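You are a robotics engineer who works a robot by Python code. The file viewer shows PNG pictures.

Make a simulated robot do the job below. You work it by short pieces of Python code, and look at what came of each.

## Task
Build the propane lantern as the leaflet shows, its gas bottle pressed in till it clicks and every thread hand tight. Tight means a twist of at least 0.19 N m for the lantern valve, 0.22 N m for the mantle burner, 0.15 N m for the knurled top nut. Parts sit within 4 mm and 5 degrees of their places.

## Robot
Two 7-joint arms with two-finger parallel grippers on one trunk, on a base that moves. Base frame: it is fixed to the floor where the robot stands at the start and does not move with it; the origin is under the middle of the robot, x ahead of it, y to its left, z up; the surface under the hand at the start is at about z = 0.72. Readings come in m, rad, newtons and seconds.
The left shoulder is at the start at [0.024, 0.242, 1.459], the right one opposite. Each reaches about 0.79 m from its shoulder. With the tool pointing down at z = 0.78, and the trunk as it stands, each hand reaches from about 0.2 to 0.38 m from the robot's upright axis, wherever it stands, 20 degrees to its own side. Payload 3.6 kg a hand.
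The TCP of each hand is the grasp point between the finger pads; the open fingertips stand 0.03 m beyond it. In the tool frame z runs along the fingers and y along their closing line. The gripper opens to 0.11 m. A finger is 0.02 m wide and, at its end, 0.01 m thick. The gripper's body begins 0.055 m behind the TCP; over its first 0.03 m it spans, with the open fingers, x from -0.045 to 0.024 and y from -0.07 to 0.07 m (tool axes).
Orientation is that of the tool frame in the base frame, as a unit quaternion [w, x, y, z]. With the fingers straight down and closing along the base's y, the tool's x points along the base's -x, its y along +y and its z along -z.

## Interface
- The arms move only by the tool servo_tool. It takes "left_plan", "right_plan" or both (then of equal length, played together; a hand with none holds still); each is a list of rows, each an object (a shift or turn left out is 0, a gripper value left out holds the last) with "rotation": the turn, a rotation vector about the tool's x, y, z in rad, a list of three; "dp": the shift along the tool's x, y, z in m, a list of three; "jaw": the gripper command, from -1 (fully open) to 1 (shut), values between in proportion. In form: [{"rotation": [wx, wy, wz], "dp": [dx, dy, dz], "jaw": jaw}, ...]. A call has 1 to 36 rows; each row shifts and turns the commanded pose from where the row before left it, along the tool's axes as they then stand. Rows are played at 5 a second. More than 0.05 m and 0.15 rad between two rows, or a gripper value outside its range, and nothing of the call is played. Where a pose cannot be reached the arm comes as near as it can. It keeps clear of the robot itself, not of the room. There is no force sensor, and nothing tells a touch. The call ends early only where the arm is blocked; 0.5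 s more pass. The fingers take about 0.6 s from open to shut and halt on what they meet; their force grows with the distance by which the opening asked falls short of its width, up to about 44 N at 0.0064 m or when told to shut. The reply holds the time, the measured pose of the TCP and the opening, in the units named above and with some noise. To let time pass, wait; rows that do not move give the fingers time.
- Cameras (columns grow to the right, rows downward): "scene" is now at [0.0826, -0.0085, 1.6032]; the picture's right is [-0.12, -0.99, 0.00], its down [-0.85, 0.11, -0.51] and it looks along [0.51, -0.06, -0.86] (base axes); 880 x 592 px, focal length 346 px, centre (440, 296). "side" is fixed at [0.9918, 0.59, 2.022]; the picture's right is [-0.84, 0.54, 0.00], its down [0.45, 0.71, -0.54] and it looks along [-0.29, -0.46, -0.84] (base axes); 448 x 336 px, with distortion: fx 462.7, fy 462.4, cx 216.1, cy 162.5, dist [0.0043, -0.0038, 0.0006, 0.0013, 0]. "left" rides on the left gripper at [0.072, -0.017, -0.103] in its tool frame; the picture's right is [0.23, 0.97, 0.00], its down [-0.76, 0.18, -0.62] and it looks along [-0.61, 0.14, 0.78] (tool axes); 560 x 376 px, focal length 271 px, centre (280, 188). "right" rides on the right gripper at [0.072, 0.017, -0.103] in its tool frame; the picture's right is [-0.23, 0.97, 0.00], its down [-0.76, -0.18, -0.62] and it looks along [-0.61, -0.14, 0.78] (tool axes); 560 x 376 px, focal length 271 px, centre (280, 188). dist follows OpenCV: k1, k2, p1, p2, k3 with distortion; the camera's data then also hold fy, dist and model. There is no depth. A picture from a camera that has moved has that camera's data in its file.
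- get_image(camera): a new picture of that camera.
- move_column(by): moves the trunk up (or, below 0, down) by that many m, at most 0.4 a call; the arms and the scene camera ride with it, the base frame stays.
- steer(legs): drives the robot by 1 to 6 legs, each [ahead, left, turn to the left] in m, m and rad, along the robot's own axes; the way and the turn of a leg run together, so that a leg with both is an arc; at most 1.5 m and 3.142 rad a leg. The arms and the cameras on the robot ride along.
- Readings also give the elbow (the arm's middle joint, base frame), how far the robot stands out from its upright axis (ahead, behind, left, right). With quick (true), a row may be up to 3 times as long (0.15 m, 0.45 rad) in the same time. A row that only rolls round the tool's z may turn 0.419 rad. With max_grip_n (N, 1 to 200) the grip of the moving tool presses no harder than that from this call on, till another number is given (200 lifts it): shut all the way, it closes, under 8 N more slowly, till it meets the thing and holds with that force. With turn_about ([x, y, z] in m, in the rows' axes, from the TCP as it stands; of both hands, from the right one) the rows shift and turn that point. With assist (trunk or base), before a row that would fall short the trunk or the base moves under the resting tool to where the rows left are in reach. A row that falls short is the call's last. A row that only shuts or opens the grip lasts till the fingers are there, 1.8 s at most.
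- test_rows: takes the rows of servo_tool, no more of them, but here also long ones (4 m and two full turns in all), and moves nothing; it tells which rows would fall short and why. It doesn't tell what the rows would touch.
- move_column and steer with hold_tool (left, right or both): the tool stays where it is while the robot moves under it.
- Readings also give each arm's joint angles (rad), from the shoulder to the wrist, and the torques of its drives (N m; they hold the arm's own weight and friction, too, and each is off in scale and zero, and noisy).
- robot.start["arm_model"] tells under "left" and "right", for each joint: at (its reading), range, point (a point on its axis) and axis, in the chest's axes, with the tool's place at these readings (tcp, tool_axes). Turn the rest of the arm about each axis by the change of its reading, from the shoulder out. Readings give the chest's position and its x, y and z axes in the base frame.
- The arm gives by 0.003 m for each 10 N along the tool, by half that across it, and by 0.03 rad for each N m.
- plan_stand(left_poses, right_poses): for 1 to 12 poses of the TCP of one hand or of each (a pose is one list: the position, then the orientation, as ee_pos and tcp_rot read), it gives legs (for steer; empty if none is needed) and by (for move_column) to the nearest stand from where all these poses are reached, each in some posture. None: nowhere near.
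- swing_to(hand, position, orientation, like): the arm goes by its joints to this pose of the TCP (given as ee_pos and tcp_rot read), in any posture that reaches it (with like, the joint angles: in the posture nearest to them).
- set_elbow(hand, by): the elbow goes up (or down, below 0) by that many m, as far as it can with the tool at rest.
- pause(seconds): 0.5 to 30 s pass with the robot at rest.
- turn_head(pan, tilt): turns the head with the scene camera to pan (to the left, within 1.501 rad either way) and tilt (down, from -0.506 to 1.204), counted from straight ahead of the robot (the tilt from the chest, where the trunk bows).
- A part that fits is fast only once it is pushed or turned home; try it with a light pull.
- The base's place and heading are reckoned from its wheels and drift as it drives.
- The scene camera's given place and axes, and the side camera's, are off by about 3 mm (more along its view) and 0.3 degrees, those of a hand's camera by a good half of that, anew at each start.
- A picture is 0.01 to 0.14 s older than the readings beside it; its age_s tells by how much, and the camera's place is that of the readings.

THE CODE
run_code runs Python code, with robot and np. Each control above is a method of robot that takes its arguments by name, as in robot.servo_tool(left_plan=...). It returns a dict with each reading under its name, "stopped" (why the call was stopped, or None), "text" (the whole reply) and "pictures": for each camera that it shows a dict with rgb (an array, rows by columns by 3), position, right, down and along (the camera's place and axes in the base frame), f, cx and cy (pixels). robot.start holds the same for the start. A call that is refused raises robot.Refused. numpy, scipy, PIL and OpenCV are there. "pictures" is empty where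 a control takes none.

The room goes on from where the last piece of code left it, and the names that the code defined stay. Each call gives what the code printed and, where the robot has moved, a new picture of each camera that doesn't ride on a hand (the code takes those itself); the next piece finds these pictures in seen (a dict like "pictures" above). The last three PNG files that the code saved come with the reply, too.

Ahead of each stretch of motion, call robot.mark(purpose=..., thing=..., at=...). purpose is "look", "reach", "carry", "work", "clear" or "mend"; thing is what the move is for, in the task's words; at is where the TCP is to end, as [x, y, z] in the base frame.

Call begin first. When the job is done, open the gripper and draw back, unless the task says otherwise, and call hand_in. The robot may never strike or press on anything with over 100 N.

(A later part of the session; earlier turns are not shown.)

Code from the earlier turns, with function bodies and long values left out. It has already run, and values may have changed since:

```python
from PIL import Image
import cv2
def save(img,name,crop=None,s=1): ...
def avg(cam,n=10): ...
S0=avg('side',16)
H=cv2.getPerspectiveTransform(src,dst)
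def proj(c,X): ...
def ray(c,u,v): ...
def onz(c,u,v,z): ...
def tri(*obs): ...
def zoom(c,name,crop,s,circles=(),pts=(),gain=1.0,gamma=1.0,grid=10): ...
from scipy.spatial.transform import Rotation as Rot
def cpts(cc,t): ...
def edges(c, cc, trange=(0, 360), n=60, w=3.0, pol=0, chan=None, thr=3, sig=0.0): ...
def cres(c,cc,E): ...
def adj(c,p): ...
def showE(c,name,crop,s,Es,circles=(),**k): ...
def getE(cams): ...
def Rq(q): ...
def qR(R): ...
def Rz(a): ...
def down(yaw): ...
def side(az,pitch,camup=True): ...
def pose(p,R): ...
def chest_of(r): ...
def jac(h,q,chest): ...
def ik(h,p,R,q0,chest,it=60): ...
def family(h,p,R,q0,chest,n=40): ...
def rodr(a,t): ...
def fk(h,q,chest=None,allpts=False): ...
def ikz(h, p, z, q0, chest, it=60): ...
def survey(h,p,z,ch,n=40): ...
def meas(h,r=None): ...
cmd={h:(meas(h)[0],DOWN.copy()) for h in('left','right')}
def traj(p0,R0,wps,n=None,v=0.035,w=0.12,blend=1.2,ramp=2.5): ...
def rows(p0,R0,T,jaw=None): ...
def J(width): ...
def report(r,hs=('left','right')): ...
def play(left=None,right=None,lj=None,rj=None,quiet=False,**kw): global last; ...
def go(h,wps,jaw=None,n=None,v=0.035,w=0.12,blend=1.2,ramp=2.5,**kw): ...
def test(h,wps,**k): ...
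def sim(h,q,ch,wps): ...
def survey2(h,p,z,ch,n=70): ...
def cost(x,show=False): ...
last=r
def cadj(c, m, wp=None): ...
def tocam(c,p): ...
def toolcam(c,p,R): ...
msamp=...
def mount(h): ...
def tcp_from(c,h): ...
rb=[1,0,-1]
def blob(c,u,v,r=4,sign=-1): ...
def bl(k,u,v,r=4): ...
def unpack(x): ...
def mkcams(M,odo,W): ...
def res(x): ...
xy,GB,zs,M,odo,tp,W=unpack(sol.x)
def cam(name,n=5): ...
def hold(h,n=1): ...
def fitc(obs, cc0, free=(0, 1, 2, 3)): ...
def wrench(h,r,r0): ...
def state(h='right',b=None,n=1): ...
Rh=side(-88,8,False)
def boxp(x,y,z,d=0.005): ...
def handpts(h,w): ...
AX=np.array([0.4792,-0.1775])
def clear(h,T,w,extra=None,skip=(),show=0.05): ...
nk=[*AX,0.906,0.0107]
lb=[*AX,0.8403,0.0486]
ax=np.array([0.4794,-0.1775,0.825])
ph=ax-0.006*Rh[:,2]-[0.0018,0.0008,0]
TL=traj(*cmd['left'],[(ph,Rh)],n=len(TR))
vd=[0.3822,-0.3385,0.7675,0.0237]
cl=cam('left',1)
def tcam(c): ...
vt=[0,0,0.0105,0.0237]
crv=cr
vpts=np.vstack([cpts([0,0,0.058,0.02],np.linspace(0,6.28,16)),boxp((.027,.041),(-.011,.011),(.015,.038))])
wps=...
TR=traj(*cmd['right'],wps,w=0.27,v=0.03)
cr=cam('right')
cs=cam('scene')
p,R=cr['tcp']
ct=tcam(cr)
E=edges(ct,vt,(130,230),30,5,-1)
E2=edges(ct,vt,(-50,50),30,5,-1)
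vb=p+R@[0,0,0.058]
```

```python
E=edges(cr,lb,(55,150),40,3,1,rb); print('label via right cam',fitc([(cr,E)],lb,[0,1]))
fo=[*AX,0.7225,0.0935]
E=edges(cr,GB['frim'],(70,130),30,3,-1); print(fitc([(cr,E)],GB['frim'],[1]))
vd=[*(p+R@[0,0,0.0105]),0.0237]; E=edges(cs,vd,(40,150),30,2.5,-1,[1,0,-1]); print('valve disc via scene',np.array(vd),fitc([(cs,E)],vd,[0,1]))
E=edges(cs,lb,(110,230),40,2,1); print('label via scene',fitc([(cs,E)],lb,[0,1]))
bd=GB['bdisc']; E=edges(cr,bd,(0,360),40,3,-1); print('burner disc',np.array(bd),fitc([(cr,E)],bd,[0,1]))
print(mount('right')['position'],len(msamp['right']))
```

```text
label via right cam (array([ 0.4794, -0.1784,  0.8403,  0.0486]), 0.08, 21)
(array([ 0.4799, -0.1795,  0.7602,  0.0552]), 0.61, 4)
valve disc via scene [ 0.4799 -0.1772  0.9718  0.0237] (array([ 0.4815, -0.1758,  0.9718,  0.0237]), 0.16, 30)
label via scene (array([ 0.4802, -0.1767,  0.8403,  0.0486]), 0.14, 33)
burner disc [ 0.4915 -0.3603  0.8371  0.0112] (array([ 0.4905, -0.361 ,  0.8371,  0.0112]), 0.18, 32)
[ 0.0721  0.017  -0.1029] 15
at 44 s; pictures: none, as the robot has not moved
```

```python
def resync(h,c):
    p,R=c['tcp']; pm,Rm=meas(h); cmd[h]=(0.65*p+0.35*pm,Rm@Rot.from_rotvec(0.5*Rot.from_matrix(Rm.T@R).as_rotvec()).as_matrix()); print('cmd',h,cmd[h][0])
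resync('right',cr)
A=cmd['right'][0][:2]+[-0.001,-0.0014]; print(A)
go('right',[([*A,0.972],down(270),0.006),([*A,0.958],down(270),0.004)])
c=state()
```

```text
cmd right [ 0.4798 -0.1769  0.9822]
[ 0.4788 -0.1783]
t 45.5 stopped None
  right [ 0.4787 -0.1793  0.9579] err mm [-0.1 -1.  -0.1] rot deg [ 0.16 -0.   -0.16] w 0.0474
    q [1.333, 0.831, -1.597, 2.169, 1.787, -1.778, -2.8] tq [12.19, 0.74, 6.54, 2.45, 0.31, 0.14, 0.09] el [0.3924, -0.4536, 1.1822]
  tcp(cam) [ 0.4784 -0.1791  0.958 ] cmd [ 0.4788 -0.1783  0.958 ] d mm [-0.4 -0.8 -0. ] F [ 3.96  1.54 -0.89 -0.39  0.35  0.  ]
at 46 s; pictures: scene, side
```

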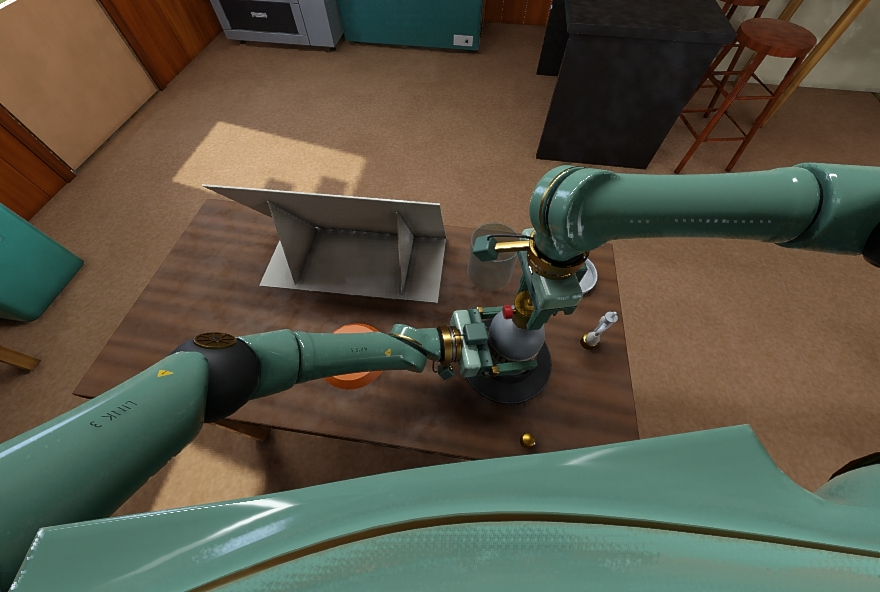

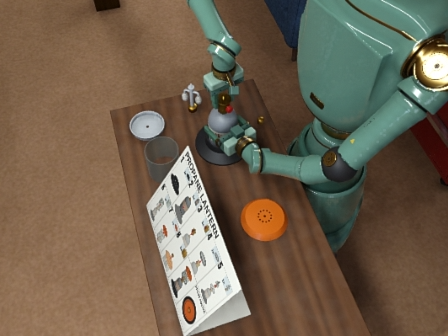

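```python
robot.mark(purpose='work',thing='lantern valve (screw on hand tight)',at=[*[float(v) for v in A],0.951])
A=A+[0.0003,0.0005]
go('right',[([*A,0.954],down(270),0.003)])
c=state(n=3)
ct=tcam(c); zoom(ct,'a.png',(200,0,360,230),4,[vt,(0,0,-0.0055,0.004)],gamma=0.7,grid=20)
```

```text
t 46.3 stopped None
  right [ 0.4796 -0.1777  0.9542] err mm [0.5 0.1 0.2] rot deg [-0.41  0.08 -0.16] w 0.0474
    q [1.326, 0.822, -1.604, 2.159, 1.778, -1.78, -2.798] tq [12.87, 0.86, 6.93, 1.99, -0.04, 0.03, 0.06] el [0.3915, -0.4484, 1.1781]
  tcp(cam) [ 0.4798 -0.1781  0.954 ] cmd [ 0.4791 -0.1778  0.954 ] d mm [ 0.7 -0.3 -0. ] F [ 2.09  1.63 -1.   -0.41  0.35 -0.03]
at 46 s; pictures: scene, side, a.png
```

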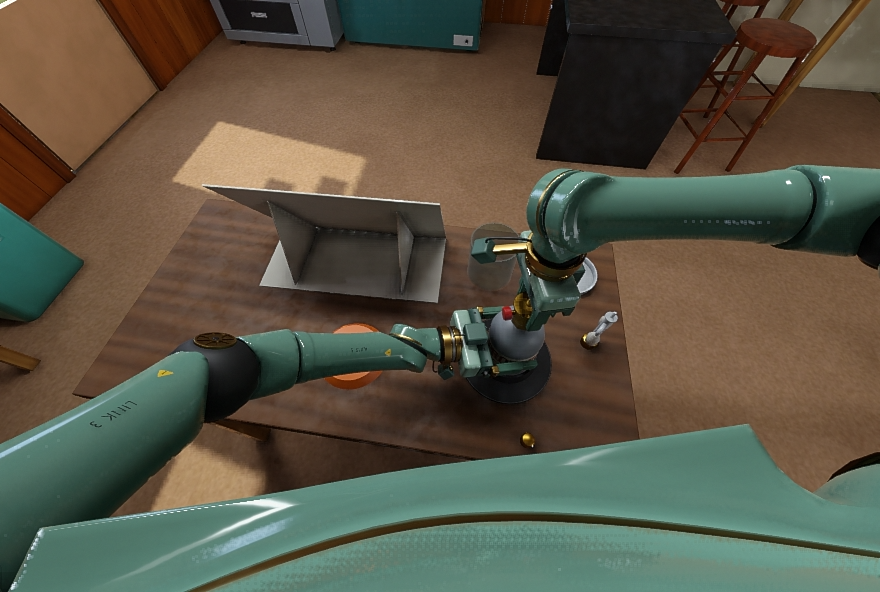

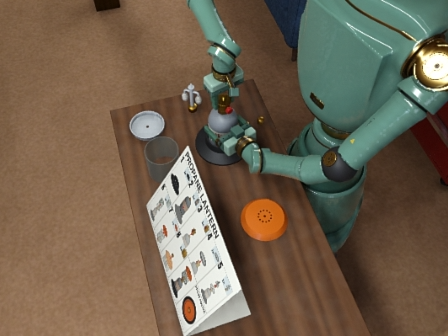

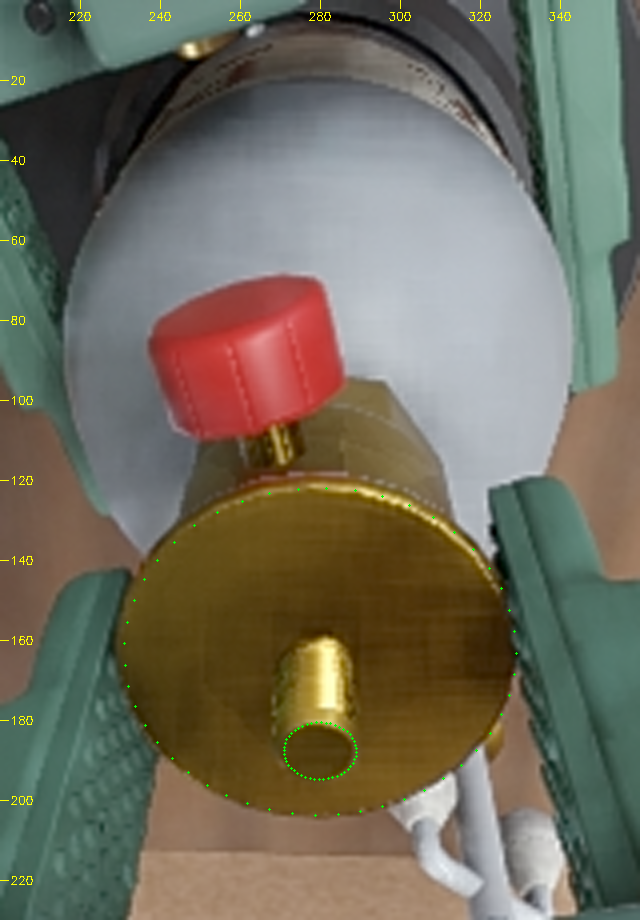

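```python
A=A+[0.0005,0]
go('right',[([*A,0.9518],down(270),0.003)],max_grip_n=9,jaw=1)
c=state(n=3)
def knob_angle(c):
    # azimuth of the red knob in the tool frame
    ct=tcam(c); f=c['f32']; m=(f[...,0]>1.9*f[...,1])&(f[...,0]>1.9*f[...,2])&(f[...,0]>70); m[:, :200]=0; m[:,360:]=0; m[230:]=0
    n,lab,stt,cen=cv2.connectedComponentsWithStats(m.astype(np.uint8))
    if n<2: return None
    i=1+np.argmax(stt[1:,4]); X=onz(ct,cen[i][0]+.5,cen[i][1]+.5,0.026); return round(float(np.degrees(np.arctan2(X[1],X[0]))),1),round(float(np.hypot(X[0],X[1])),4),int(stt[i,4])
print(knob_angle(c),knob_angle(crv))
yaw=270.
def roll(deg,step=0.35,**kw):
    global yaw
    a=np.radians(deg); n=max(1,int(np.ceil(abs(a)/step+ (0.8 if abs(a)>2*step else 0))))
    vel=np.ones(n)
    if n>2: vel[0]=vel[-1]=0.6
    p,R=cmd['right']; T=[(p.copy(),R@Rz(a*u)) for u in np.cumsum(vel)/vel.sum()]
    yaw-=deg
    return play(right=T,**kw)
def rollinfo():
    p,R=meas('right'); print('  yaw',yaw,'lag deg',round(float(np.degrees(Rot.from_matrix(R.T@cmd['right'][1]).as_rotvec()[2])),2),'tq7',last['right_joint torques'][6],'q7',last['right_joint angles'][6])
```

```text
t 47.1 stopped None
  right [ 0.4794 -0.1786  0.9535] err mm [-0.2 -0.8  1.7] rot deg [-0.32  0.   -0.16] w 0.0474
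    q [1.323, 0.822, -1.604, 2.155, 1.773, -1.778, -2.803] tq [12.9, 1.44, 6.7, 1.67, -0.12, -0.02, 0.08] el [0.3915, -0.4484, 1.1781]
  tcp(cam) [ 0.4793 -0.1786  0.9538] cmd [ 0.4796 -0.1778  0.9518] d mm [-0.3 -0.8  2. ] F [ 1.71  2.87 -0.39 -0.55  0.34 -0.01]
(-0.8, 0.0334, 1531) (-1.6, 0.0341, 1378)
at 47 s; pictures: scene, side
```

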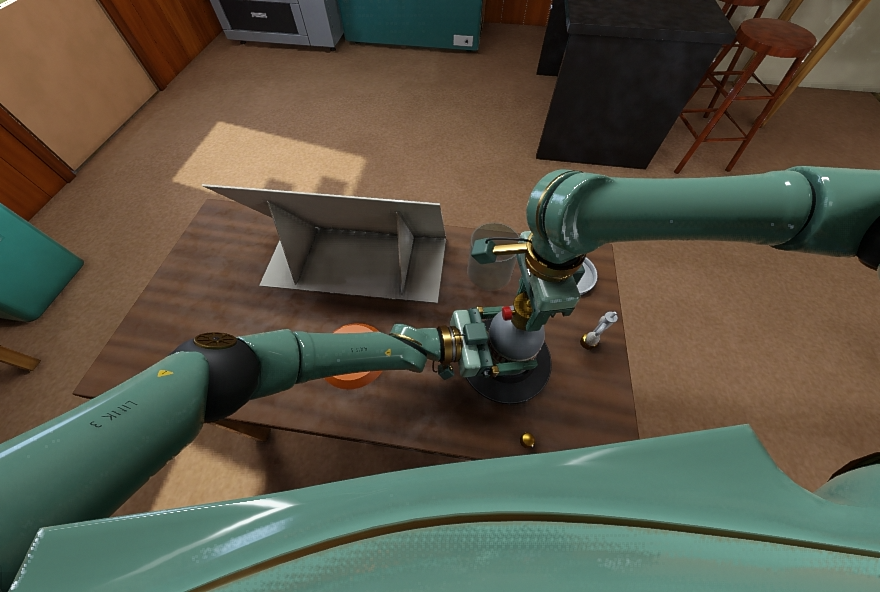

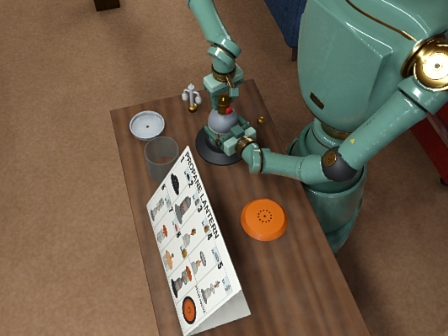

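```python
roll(120); rollinfo(); c=state(n=3); print(knob_angle(c))
ct=tcam(c); zoom(ct,'a.png',(200,0,360,230),4,[vt,(0,0,-0.0055,0.004)],gamma=0.7,grid=20)
```

```text
t 48.9 stopped None
  right [ 0.4797 -0.1756  0.9525] err mm [0.1 2.2 0.7] rot deg [-0.14 -0.08 -0.13] w 0.0476
    q [1.422, 0.813, -1.721, 2.157, 1.759, -1.677, -0.723] tq [14.18, 2.4, 6.49, 0.12, -0.73, -0.86, 0.08] el [0.4003, -0.4489, 1.1972]
  yaw 150.0 lag deg -0.13 tq7 0.08 q7 -0.723
  tcp(cam) [ 0.4788 -0.1773  0.9531] cmd [ 0.4796 -0.1778  0.9518] d mm [-0.8  0.5  1.3] F [-1.72  5.43 -0.45 -0.22  0.19 -0.01]
(-0.8, 0.0333, 1524)
at 49 s; pictures: scene, side, a.png
```

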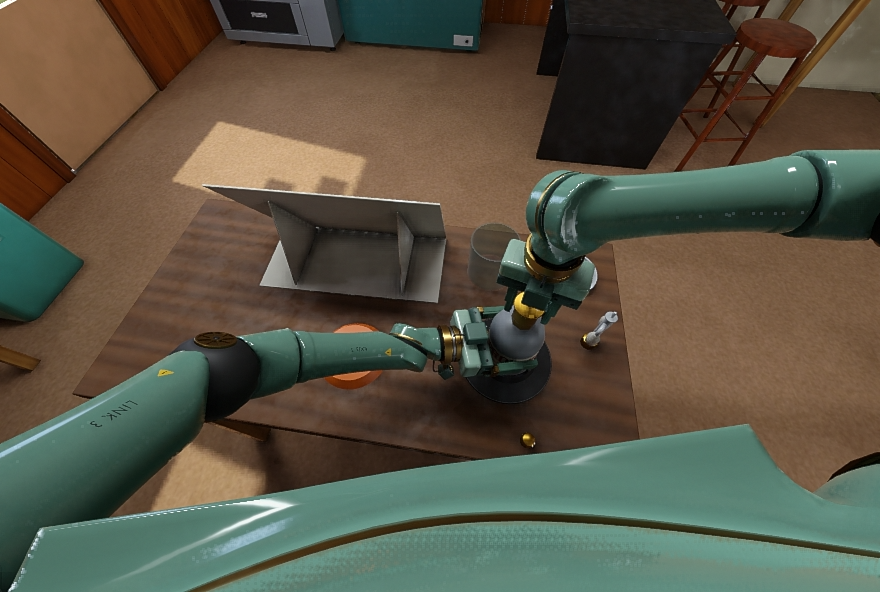

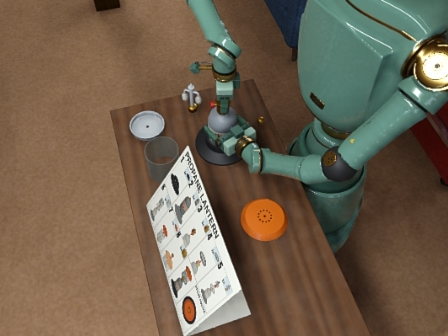

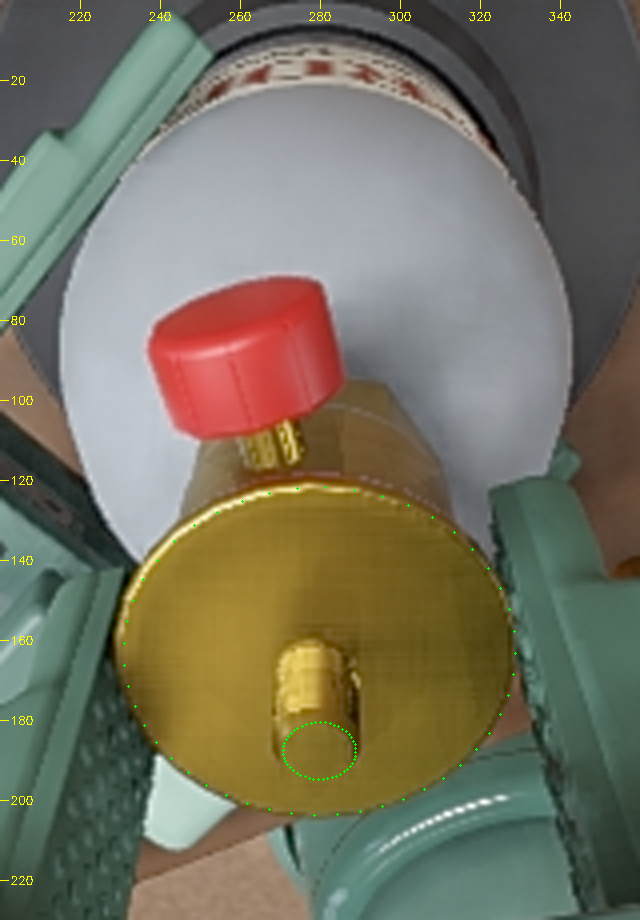

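```python
def screw(deg,dz,n=None,**kw):
    global yaw
    a=np.radians(deg); n=n or max(1,int(np.ceil(abs(a)/0.32))); p,R=cmd['right']
    T=[(p+[0,0,dz*(i+1)/n],R@Rz(a*(i+1)/n)) for i in range(n)]; yaw-=deg
    return play(right=T,quiet=True,quick=abs(a)/n>0.149,**kw)
k0=knob_angle(c)[0]; turned=120
for i in range(4):
    screw(48,-0.0003); turned+=48; c=cam('right',1); k=knob_angle(c); tq=last['right_joint torques'][6]
    print(turned,'t',last['time'],'z',c['tcp'][0],round(cmd['right'][0][2],4),'tq7',tq,'q7',last['right_joint angles'][6],'knob',k)
    if abs(k[0]-k0)>1.5 or abs(tq)>0.2 or last['stopped']: break
rollinfo()
```

```text
168 t 50.0 z [ 0.4791 -0.1771  0.9524] 0.9515 tq7 0.13 q7 0.105 knob (-0.9, 0.0334, 1460)
216 t 51.0 z [ 0.4801 -0.1775  0.9526] 0.9512 tq7 0.11 q7 0.929 knob (-1.1, 0.0336, 1461)
264 t 52.0 z [ 0.4801 -0.177   0.952 ] 0.9509 tq7 0.11 q7 1.765 knob (-4.2, 0.0361, 826)
  yaw 6.0 lag deg -0.16 tq7 0.11 q7 1.765
at 52 s; pictures: scene, side
```

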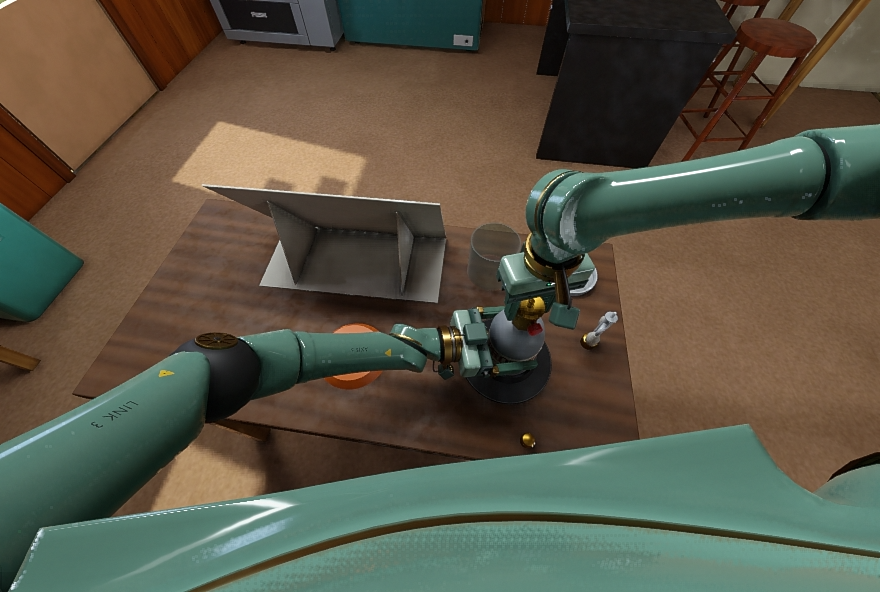

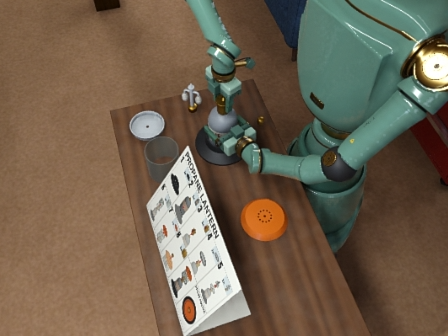

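```python
c=cam('right',3); ct=tcam(c); zoom(ct,'a.png',(200,0,360,230),4,[vt,(0,0,-0.0055,0.004)],gamma=0.7,grid=20)
def knob_angle(c):
    ct=tcam(c); f=c['f32']+1; m=(f[...,0]>1.6*f[...,1])&(f[...,0]>1.6*f[...,2])&(f[...,2]>0.62*f[...,1])&(f[...,0]>25); m[:, :190]=0; m[:,370:]=0; m[230:]=0
    n,lab,stt,cen=cv2.connectedComponentsWithStats(m.astype(np.uint8))
    if n<2: return None
    i=1+np.argmax(stt[1:,4]); X=onz(ct,cen[i][0]+.5,cen[i][1]+.5,0.026); return round(float(np.degrees(np.arctan2(X[1],X[0]))),1),round(float(np.hypot(X[0],X[1])),4),int(stt[i,4])
print(knob_angle(c),knob_angle(crv),knob_angle(cr))
```

```text
(-0.7, 0.0338, 1474) (-1.3, 0.0341, 1601) (-0.8, 0.0336, 1527)
at 52 s; pictures: a.png
```

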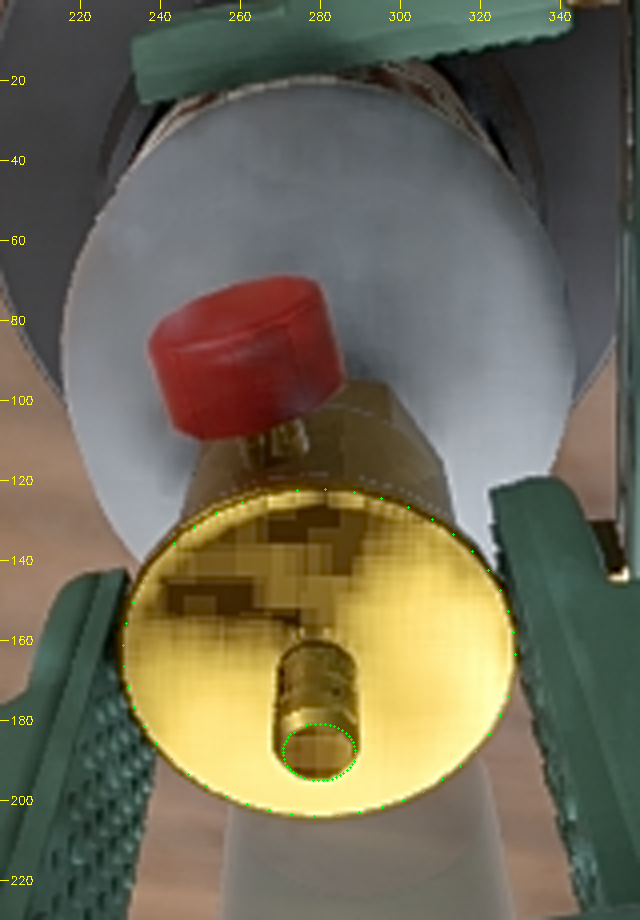

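```python
k0=knob_angle(c)[0]
screw(54,-0.0003); turned+=54; c=cam('right',2); k=knob_angle(c); tq=last['right_joint torques'][6]
print(turned,'t',last['time'],'z',c['tcp'][0],round(cmd['right'][0][2],4),'tq7',tq,'q7',last['right_joint angles'][6],'knob',k)
def regrip(back,wopen,z=None,lead=2,xy=None):
    global yaw
    p,R=cmd['right']; p=p.copy()
    if z is not None: p[2]=z
    if xy is not None: p[:2]=xy
    a=-np.radians(back); n=int(np.ceil(abs(a)/0.40+0.8)); vel=np.ones(n); vel[0]=vel[-1]=0.6
    T=[(p.copy(),R)]*lead+[(p.copy(),R@Rz(a*u)) for u in np.cumsum(vel)/vel.sum()]
    yaw+=back
    return play(right=T,rj={0:J(wopen)},quiet=True)
if abs(k[0]-k0)<1.5 and abs(tq)<0.2:
    regrip(212,0.1,z=0.9515,lead=3)
    c=cam('right',3); print(c['tcp'][0],last['right_gripper_width'],knob_angle(c)); rollinfo()
    ct=tcam(c); zoom(ct,'a.png',(170,0,400,230),4,[vt,(0,0,-0.0055,0.004)],gamma=0.7,grid=20)
```

```text
318 t 52.9 z [ 0.4794 -0.1799  0.9523] 0.9506 tq7 0.05 q7 2.704 knob (-1.1, 0.0336, 1522)
[ 0.4799 -0.1792  0.9514] 0.0997 (-146.4, 0.043, 130)
  yaw 164.0 lag deg 0.13 tq7 0.04 q7 -0.972
at 57 s; pictures: scene, side, a.png
```

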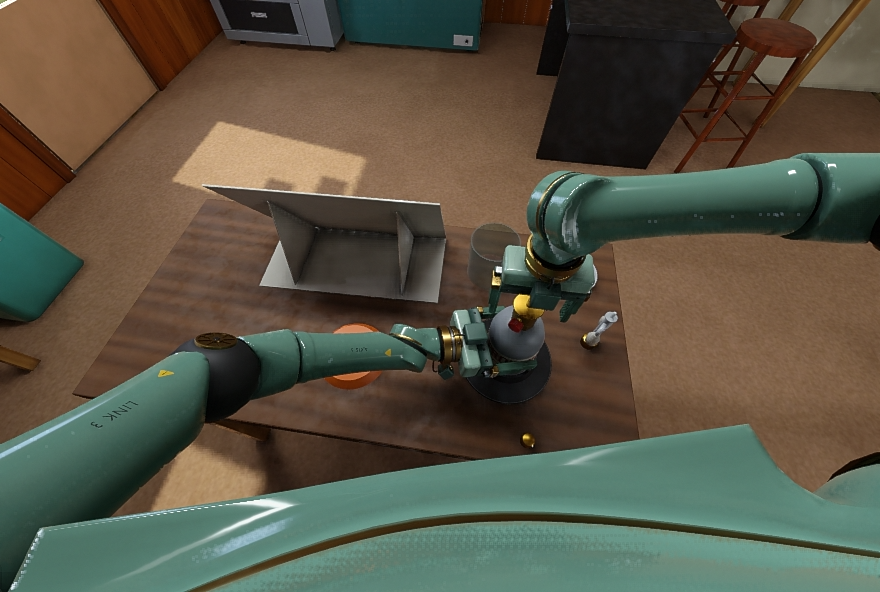

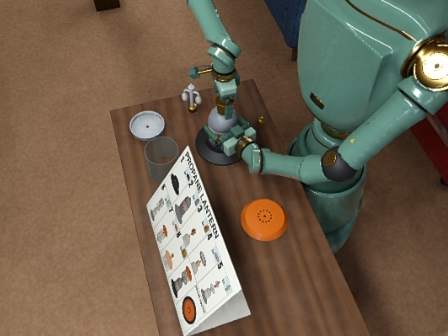

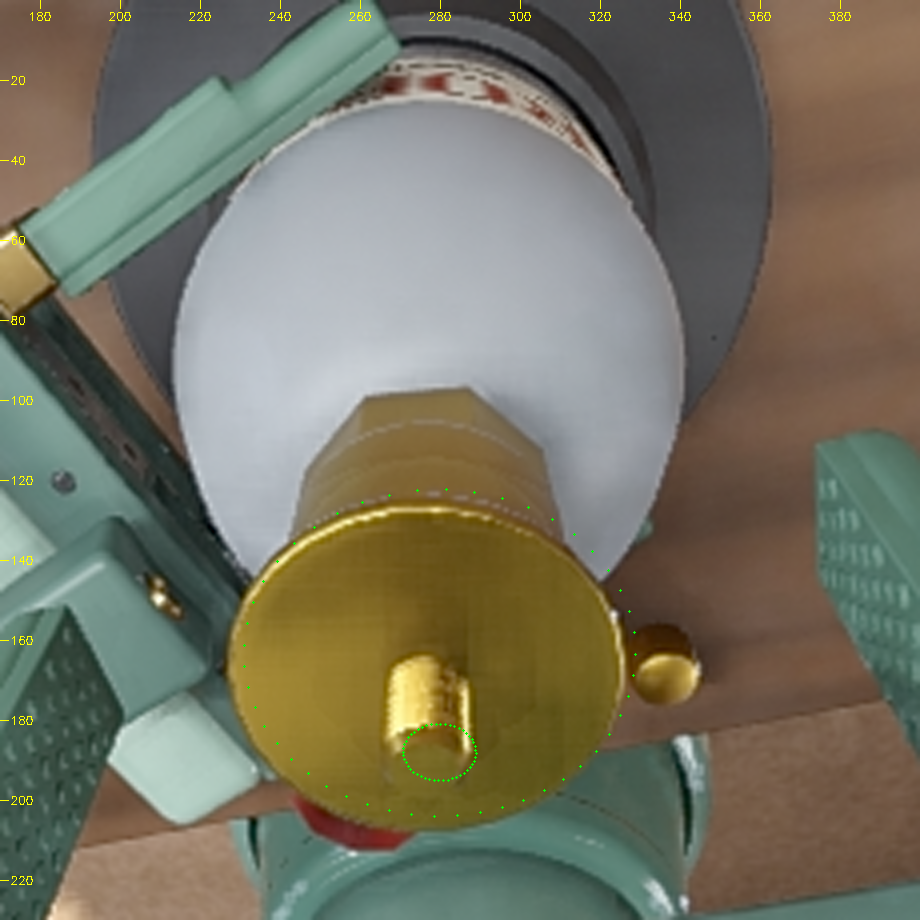

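```python
def valve_fit(c):
    ct=tcam(c); g=[-0.0005,-0.0008,0.0105,0.0237]
    E=edges(ct,g,(0,360),60,5,0); f=fitc([(ct,E)],g,[0,1,2]); p,R=c['tcp']; return f,p+R@f[0][:3]
f,Wv=valve_fit(c); print(f,Wv)
p,R=c['tcp']; d=Wv-p; cmd_new=cmd['right'][0]+[d[0],d[1],0]
play(right=[(cmd_new,cmd['right'][1])]*2,rj={1:1},quiet=True)
def knob_scene(cs,z=0.925):
    f=cs['f32']+1; m=(f[...,0]>1.6*f[...,1])&(f[...,0]>1.6*f[...,2])&(f[...,2]>0.62*f[...,1])&(f[...,0]>25); m[:, :490]=0; m[:,570:]=0; m[350:]=0; m[:270]=0
    n,lab,stt,cen=cv2.connectedComponentsWithStats(m.astype(np.uint8))
    if n<2: return None
    i=1+np.argmax(stt[1:,4]); X=onz(cs,cen[i][0]+.5,cen[i][1]+.5,z)[:2]-AX; return round(float(np.degrees(np.arctan2(X[1],X[0]))),1),round(float(np.hypot(*X)),4),int(stt[i,4])
c=cam('right',2); cref=c; k0=knob_angle(c); print(last['right_gripper_width'],c['tcp'][0],k0,knob_scene(cam('scene',2)))
ims=[zoom(c,None,(215,80,345,225),3,gamma=0.7,grid=0)]
for i in range(3):
    screw(70,-0.00045); turned+=70; c=cam('right',2); k=knob_angle(c); tq=last['right_joint torques'][6]
    print(turned,'t',last['time'],'z',c['tcp'][0],round(cmd['right'][0][2],4),'tq7',tq,'q7',last['right_joint angles'][6],'knob',k,knob_scene(cam('scene',2)))
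    ims.append(zoom(c,None,(215,80,345,225),3,gamma=0.7,grid=0))
    if k is None or abs(k[0]-k0[0])>2.5 or abs(tq)>0.2 or last['stopped']: break
Image.fromarray(np.hstack(ims)).save('a.png'); rollinfo()
```

```text
(array([-0.0004, -0.0016,  0.0082,  0.0237]), 0.39, 59) [ 0.48   -0.1776  0.9432]
0.0476 [ 0.4803 -0.1774  0.9526] (-147.4, 0.0412, 174) (131.9, 0.0312, 142)
388 t 61.9 z [ 0.4792 -0.1773  0.9524] 0.951 tq7 0.06 q7 0.253 knob (-149.5, 0.0417, 151) (58.4, 0.0337, 103)
458 t 63.2 z [ 0.4805 -0.1779  0.9513] 0.9506 tq7 0.08 q7 1.461 knob (-151.8, 0.0422, 189) None
  yaw 24.0 lag deg -0.1 tq7 0.08 q7 1.461
at 63 s; pictures: scene, side, a.png
```

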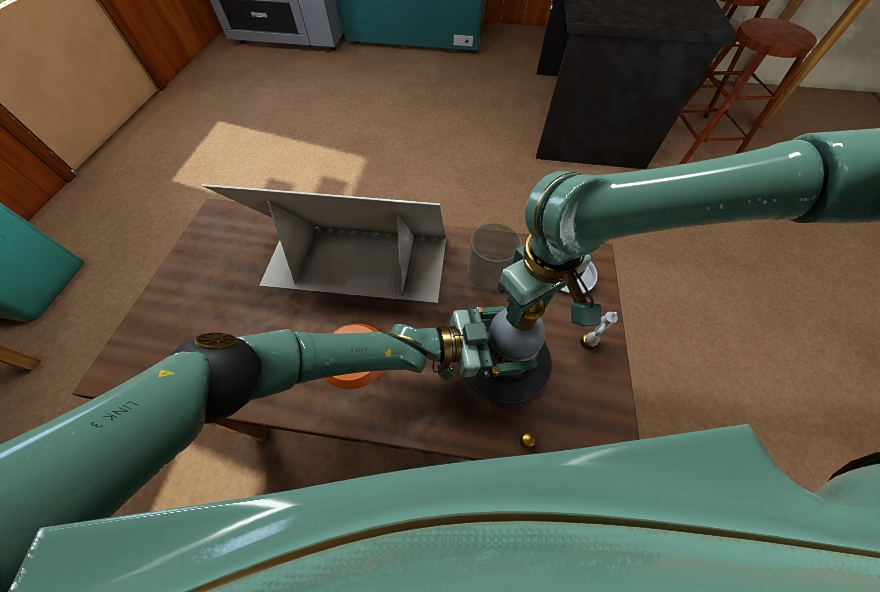

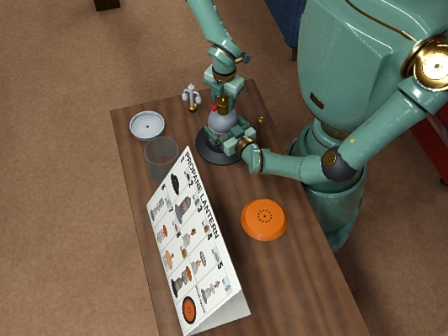

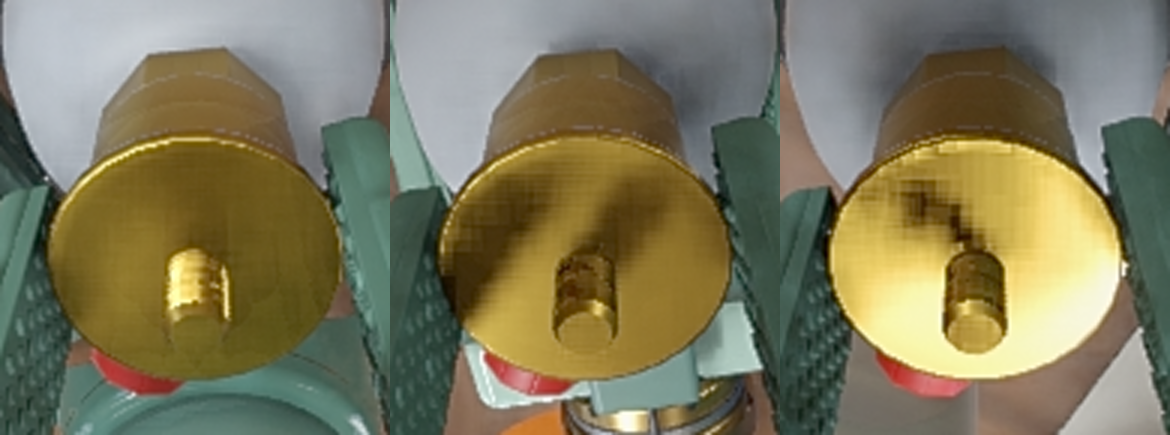

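```python
k0=k
screw(72,-0.00045); turned+=72; c=cam('right',2); k=knob_angle(c); tq=last['right_joint torques'][6]
print(turned,'t',last['time'],'z',c['tcp'][0],round(cmd['right'][0][2],4),'tq7',tq,'q7',last['right_joint angles'][6],'knob',k)
ims.append(zoom(c,None,(215,80,345,225),3,gamma=0.7,grid=0)); Image.fromarray(np.hstack(ims[-3:])).save('a.png'); rollinfo(); print(valve_fit(c))
```

```text
530 t 64.5 z [ 0.4797 -0.1774  0.9521] 0.9502 tq7 0.1 q7 2.712 knob (-150.8, 0.0419, 218)
  yaw -48.0 lag deg -0.26 tq7 0.1 q7 2.712
((array([-0.0008, -0.0005,  0.0092,  0.0237]), 0.51, 57), array([ 0.4799, -0.1783,  0.9429]))
at 64 s; pictures: scene, side, a.png
```

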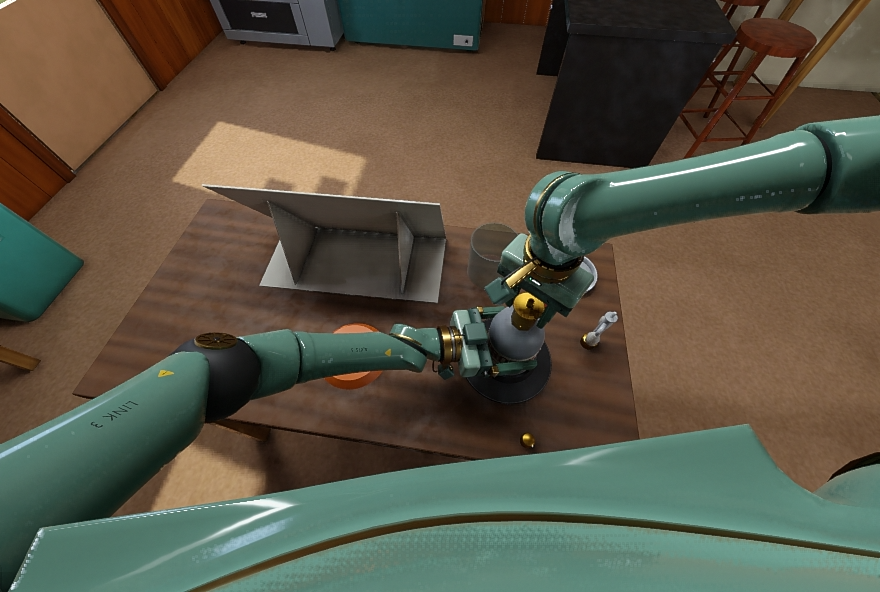

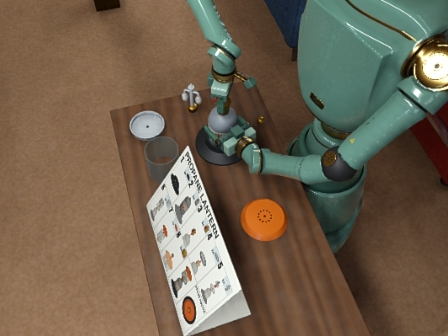

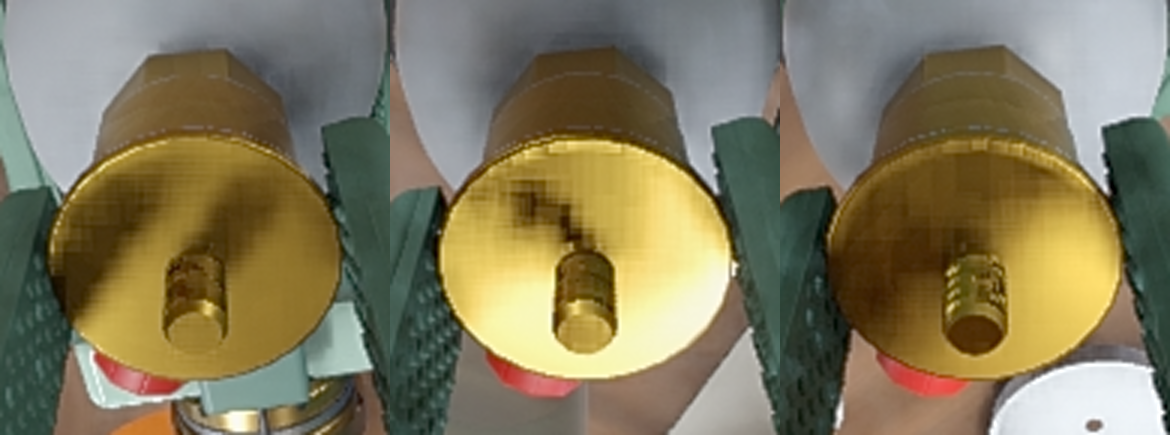

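```python
screw(10,0); turned+=10
regrip(328,0.1,z=0.9503,lead=3)
c=cam('right',2); f,Wv=valve_fit(c); print(f,Wv,knob_angle(c),c['tcp'][0]); rollinfo()
ct=tcam(c); g=[0,0,0.0095,0.0237]; E=edges(ct,g,(0,360),60,6,0); f=fitc([(ct,E)],g,[0,1]); p,R=c['tcp']; d=R@np.r_[f[0][:2],0]; print(f,d)
d=np.clip(d,-0.002,0.002)
play(right=[(cmd['right'][0]+[d[0],d[1],0],cmd['right'][1])]*2,rj={1:1},quiet=True)
c=cam('right',2); k0=knob_angle(c); print(last['right_gripper_width'],c['tcp'][0],k0)
ims=[zoom(c,None,(215,55,345,215),2,gamma=0.7,grid=0)]
for i in range(7):
    screw(46,-0.00017); turned+=46; c=cam('right',1); k=knob_angle(c); tq=last['right_joint torques'][6]
    print(turned,'t',last['time'],'z',c['tcp'][0],round(cmd['right'][0][2],4),'tq7',tq,'q7',last['right_joint angles'][6],'knob',k)
    ims.append(zoom(c,None,(215,55,345,215),2,gamma=0.7,grid=0))
    if k is None or abs(k[0]-k0[0])>3 or abs(tq)>0.2 or last['stopped']: break
    k0=k
Image.fromarray(np.hstack(ims[-5:])).save('a.png'); rollinfo()
```

```text
(array([-0.0004, -0.0001,  0.0081,  0.0237]), 0.58, 60) [ 0.4809 -0.1768  0.9424] (179.2, 0.0425, 197) [ 0.4811 -0.1763  0.9505]
  yaw 270.0 lag deg 0.32 tq7 0.08 q7 -2.812
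(array([-0.0016, -0.0003,  0.0095,  0.0237]), 0.4, 60) [-0.0003 -0.0016  0.    ]
0.0474 [ 0.4797 -0.1781  0.9503] (178.1, 0.0416, 203)
586 t 74.7 z [ 0.4795 -0.1779  0.9495] 0.9501 tq7 0.11 q7 -2.007 knob (178.5, 0.042, 142)
632 t 75.6 z [ 0.4792 -0.1769  0.9502] 0.95 tq7 0.13 q7 -1.211 knob (179.6, 0.0421, 93)
678 t 76.7 z [ 0.4796 -0.1767  0.9495] 0.9498 tq7 0.11 q7 -0.414 knob (177.7, 0.0422, 182)
724 t 77.6 z [ 0.4786 -0.1785  0.9485] 0.9496 tq7 0.12 q7 0.38 knob (177.6, 0.0417, 168)
770 t 78.7 z [ 0.4794 -0.1778  0.9502] 0.9494 tq7 0.12 q7 1.169 knob (177.4, 0.0422, 149)
816 t 79.7 z [ 0.4793 -0.1782  0.9494] 0.9493 tq7 0.12 q7 1.972 knob (175.5, 0.0418, 198)
862 t 80.9 z [ 0.48   -0.1788  0.9502] 0.9491 tq7 0.05 q7 2.77 knob (175.8, 0.042, 204)
  yaw -52.0 lag deg -0.05 tq7 0.05 q7 2.77
at 81 s; pictures: scene, side, a.png
```

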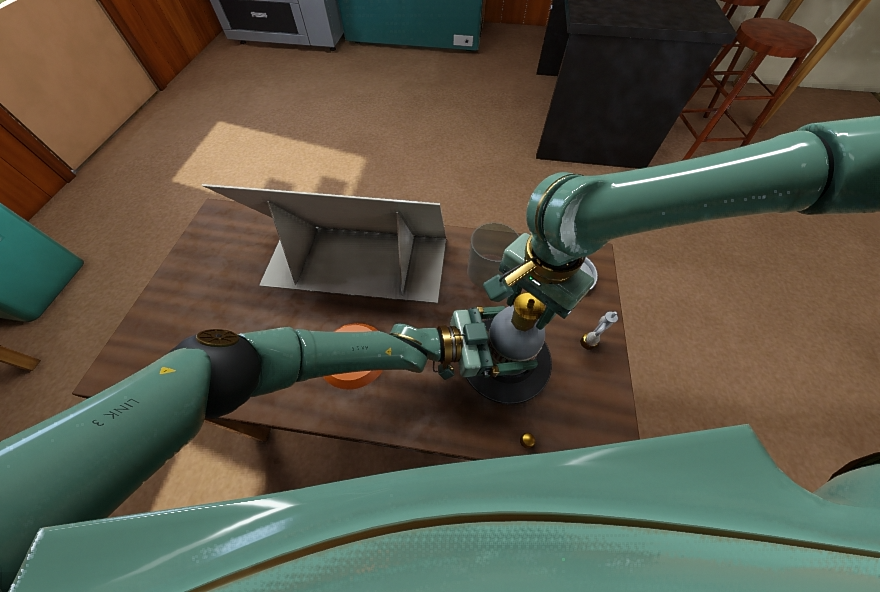

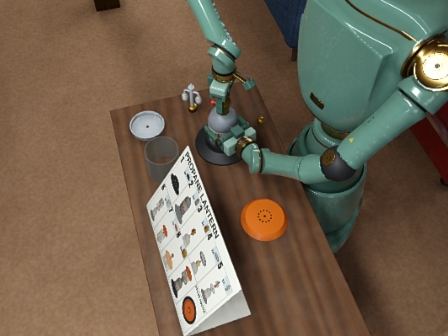

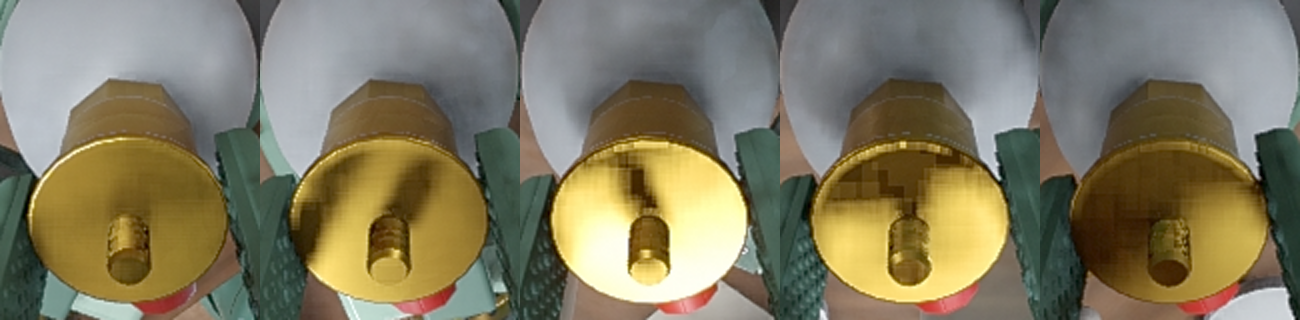

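```python
c=cam('right',5); cs=cam('scene',8)
def stud_fit(ct,g=None):
    g=g or [0,-0.0005,-0.007,0.0047]
    E=edges(ct,g,(100,260),30,3,0); return E
for nm,c_ in(('table',crv),('above',cr),('318',cref),('862',c)):
    ct=tcam(c_); g=[-0.0005,-0.0005,0.0095,0.024]
    E=np.vstack([edges(ct,g,(110,250),40,4,0)]); 
    f=fitc([(ct,E)],g,[0,1])
    # bottle label in tool frame
    p,R=c_['tcp']; out=''
    if nm!='table':
        gl=[0,0,p[2]-0.8403,0.0486]; El=edges(ct,gl,(-50,50),40,4,1,rb); fl_=fitc([(ct,El)],gl,[0,1]); out=fl_
    print(nm,p,f,out)
vd=[*AX,0.941,0.024]
zoom(cs,'b.png',(495,275,560,345),14,[vd,(*AX,0.893,0.0195)],gamma=0.7)
a=zoom(cref,None,(200,10,360,215),4,gamma=0.7,grid=20); b=zoom(c,None,(200,10,360,215),4,gamma=0.7,grid=20); Image.fromarray(np.hstack([a,b])).save('a.png')
w=cv2.warpPerspective(S0['f32'],np.diag([1.5,1.5,1])@H,(2160,1260),flags=cv2.INTER_CUBIC); Image.fromarray(np.clip(w[150:700,850:2160],0,255).astype(np.uint8)).save('leaf.png')
```

```text
table [ 0.3824 -0.3376  0.7778] (array([ 0.0016, -0.0004,  0.0095,  0.024 ]), 0.21, 40) 
above [ 0.4799 -0.1772  0.9823] (array([ 0.0007, -0.0004,  0.0095,  0.024 ]), 0.35, 40) (array([-0.0018, -0.0004,  0.142 ,  0.0486]), 0.11, 26)
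318 [ 0.4803 -0.1774  0.9526] (array([-0.0009, -0.0003,  0.0095,  0.024 ]), 0.11, 38) (array([-0.0012,  0.0001,  0.1123,  0.0486]), 0.38, 40)
862 [ 0.48   -0.1787  0.9501] (array([-0.0007, -0.0006,  0.0095,  0.024 ]), 0.23, 40) (array([-0.0002, -0.0001,  0.1098,  0.0486]), 0.36, 22)
at 81 s; pictures: b.png, a.png, leaf.png
```

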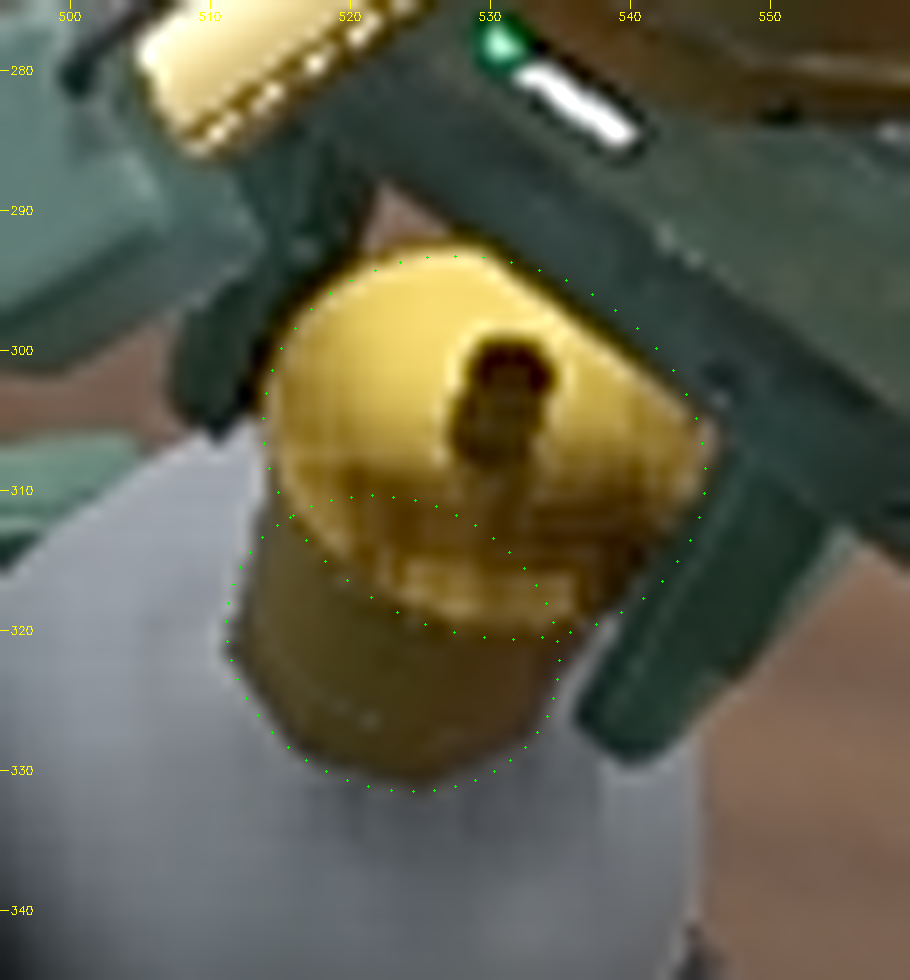

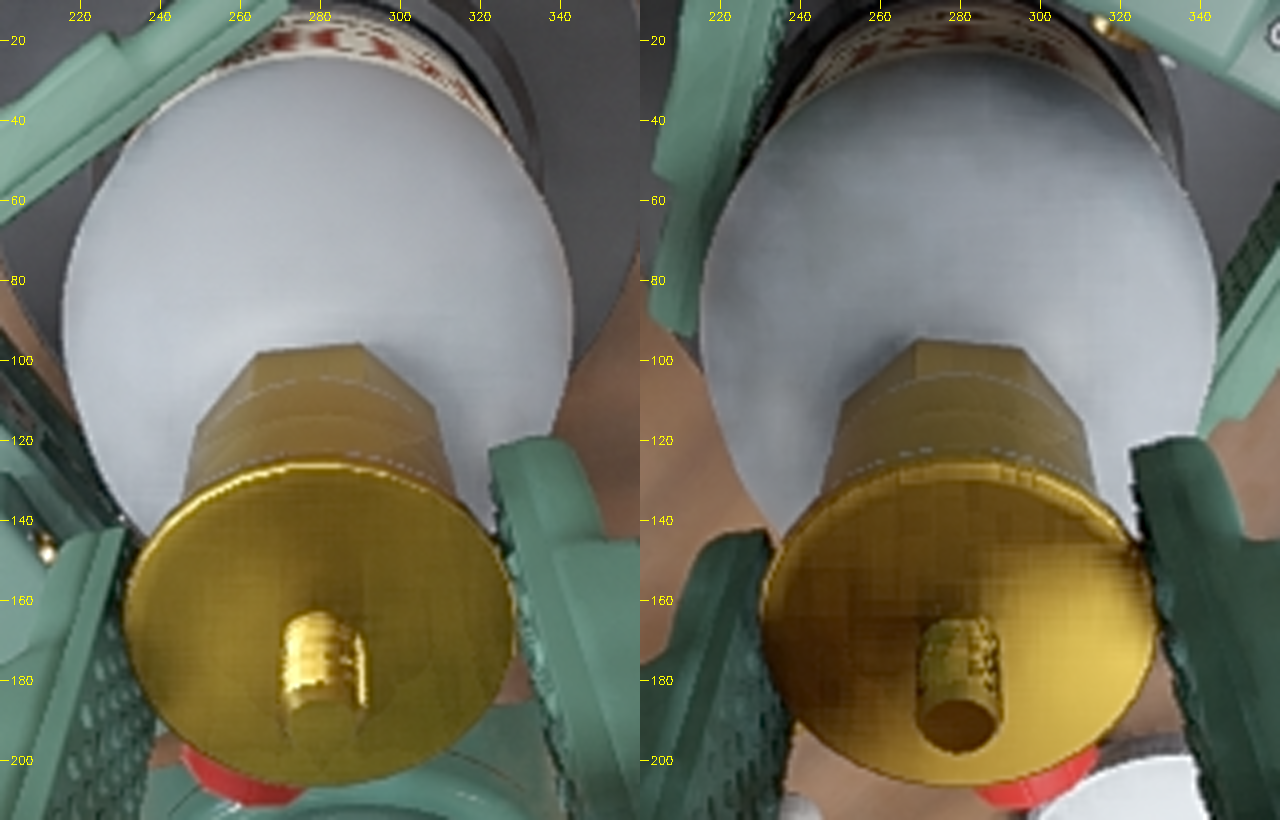

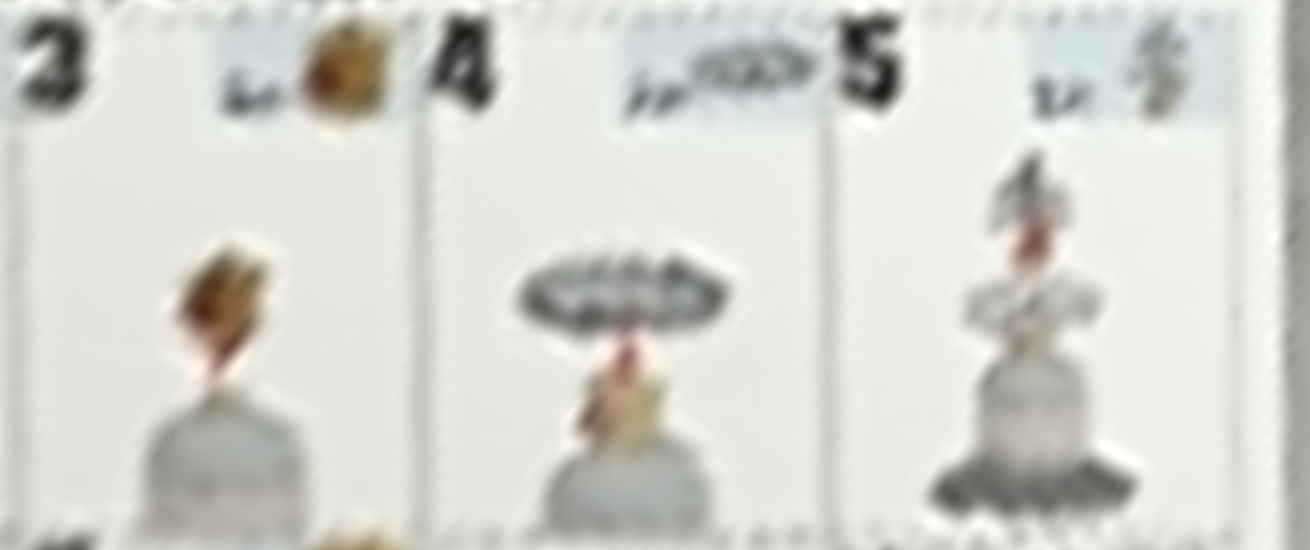

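```python
def centre_and_close(g,w=6):
    c=cam('right',2); ct=tcam(c); E=edges(ct,g,(0,360),60,w,0); f=fitc([(ct,E)],g,[0,1]); p,R=c['tcp']; d=R@np.r_[f[0][:2]-g[:2],0]; print('centre',f,d)
    d=np.clip(d,-0.002,0.002)
    play(right=[(cmd['right'][0]+[d[0],d[1],0],cmd['right'][1])]*2,rj={1:1},quiet=True)
regrip(216,0.1,z=0.949,lead=3)
centre_and_close(np.array([-0.0006,-0.0004,0.0095,0.0237]))
c=cam('right',2); k0=knob_angle(c); print(last['right_gripper_width'],c['tcp'][0],k0); rollinfo()
ims=[zoom(c,None,(215,55,345,215),2,gamma=0.7,grid=0)]
for i in range(3):
    screw(70,-0.0003); turned+=70; c=cam('right',1); k=knob_angle(c); tq=last['right_joint torques'][6]
    print(turned,'t',last['time'],'z',c['tcp'][0],round(cmd['right'][0][2],4),'tq7',tq,'q7',last['right_joint angles'][6],'knob',k)
    ims.append(zoom(c,None,(215,55,345,215),2,gamma=0.7,grid=0))
    if k is None or abs(k[0]-k0[0])>3 or abs(tq)>0.2 or last['stopped']: break
    k0=k
Image.fromarray(np.hstack(ims[-5:])).save('a.png'); rollinfo()
```

```text
centre (array([-0.0022, -0.0021,  0.0095,  0.0237]), 1.14, 60) [-0.0011  0.002  -0.    ]
0.0475 [ 0.4788 -0.1768  0.9482] (31.0, 0.0326, 1542)
  yaw 164.0 lag deg 0.02 tq7 0.03 q7 -0.967
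932 t 89.9 z [ 0.4796 -0.1754  0.9488] 0.9487 tq7 0.12 q7 0.253 knob (31.1, 0.0326, 1551)
1002 t 91.0 z [ 0.4793 -0.1762  0.9483] 0.9484 tq7 0.13 q7 1.463 knob (30.6, 0.0326, 1519)
1072 t 92.3 z [ 0.4778 -0.1758  0.9482] 0.9481 tq7 0.25 q7 2.681 knob (26.8, 0.0303, 1547)
  yaw -46.0 lag deg -0.05 tq7 0.25 q7 2.681
at 92 s; pictures: scene, side, a.png
```

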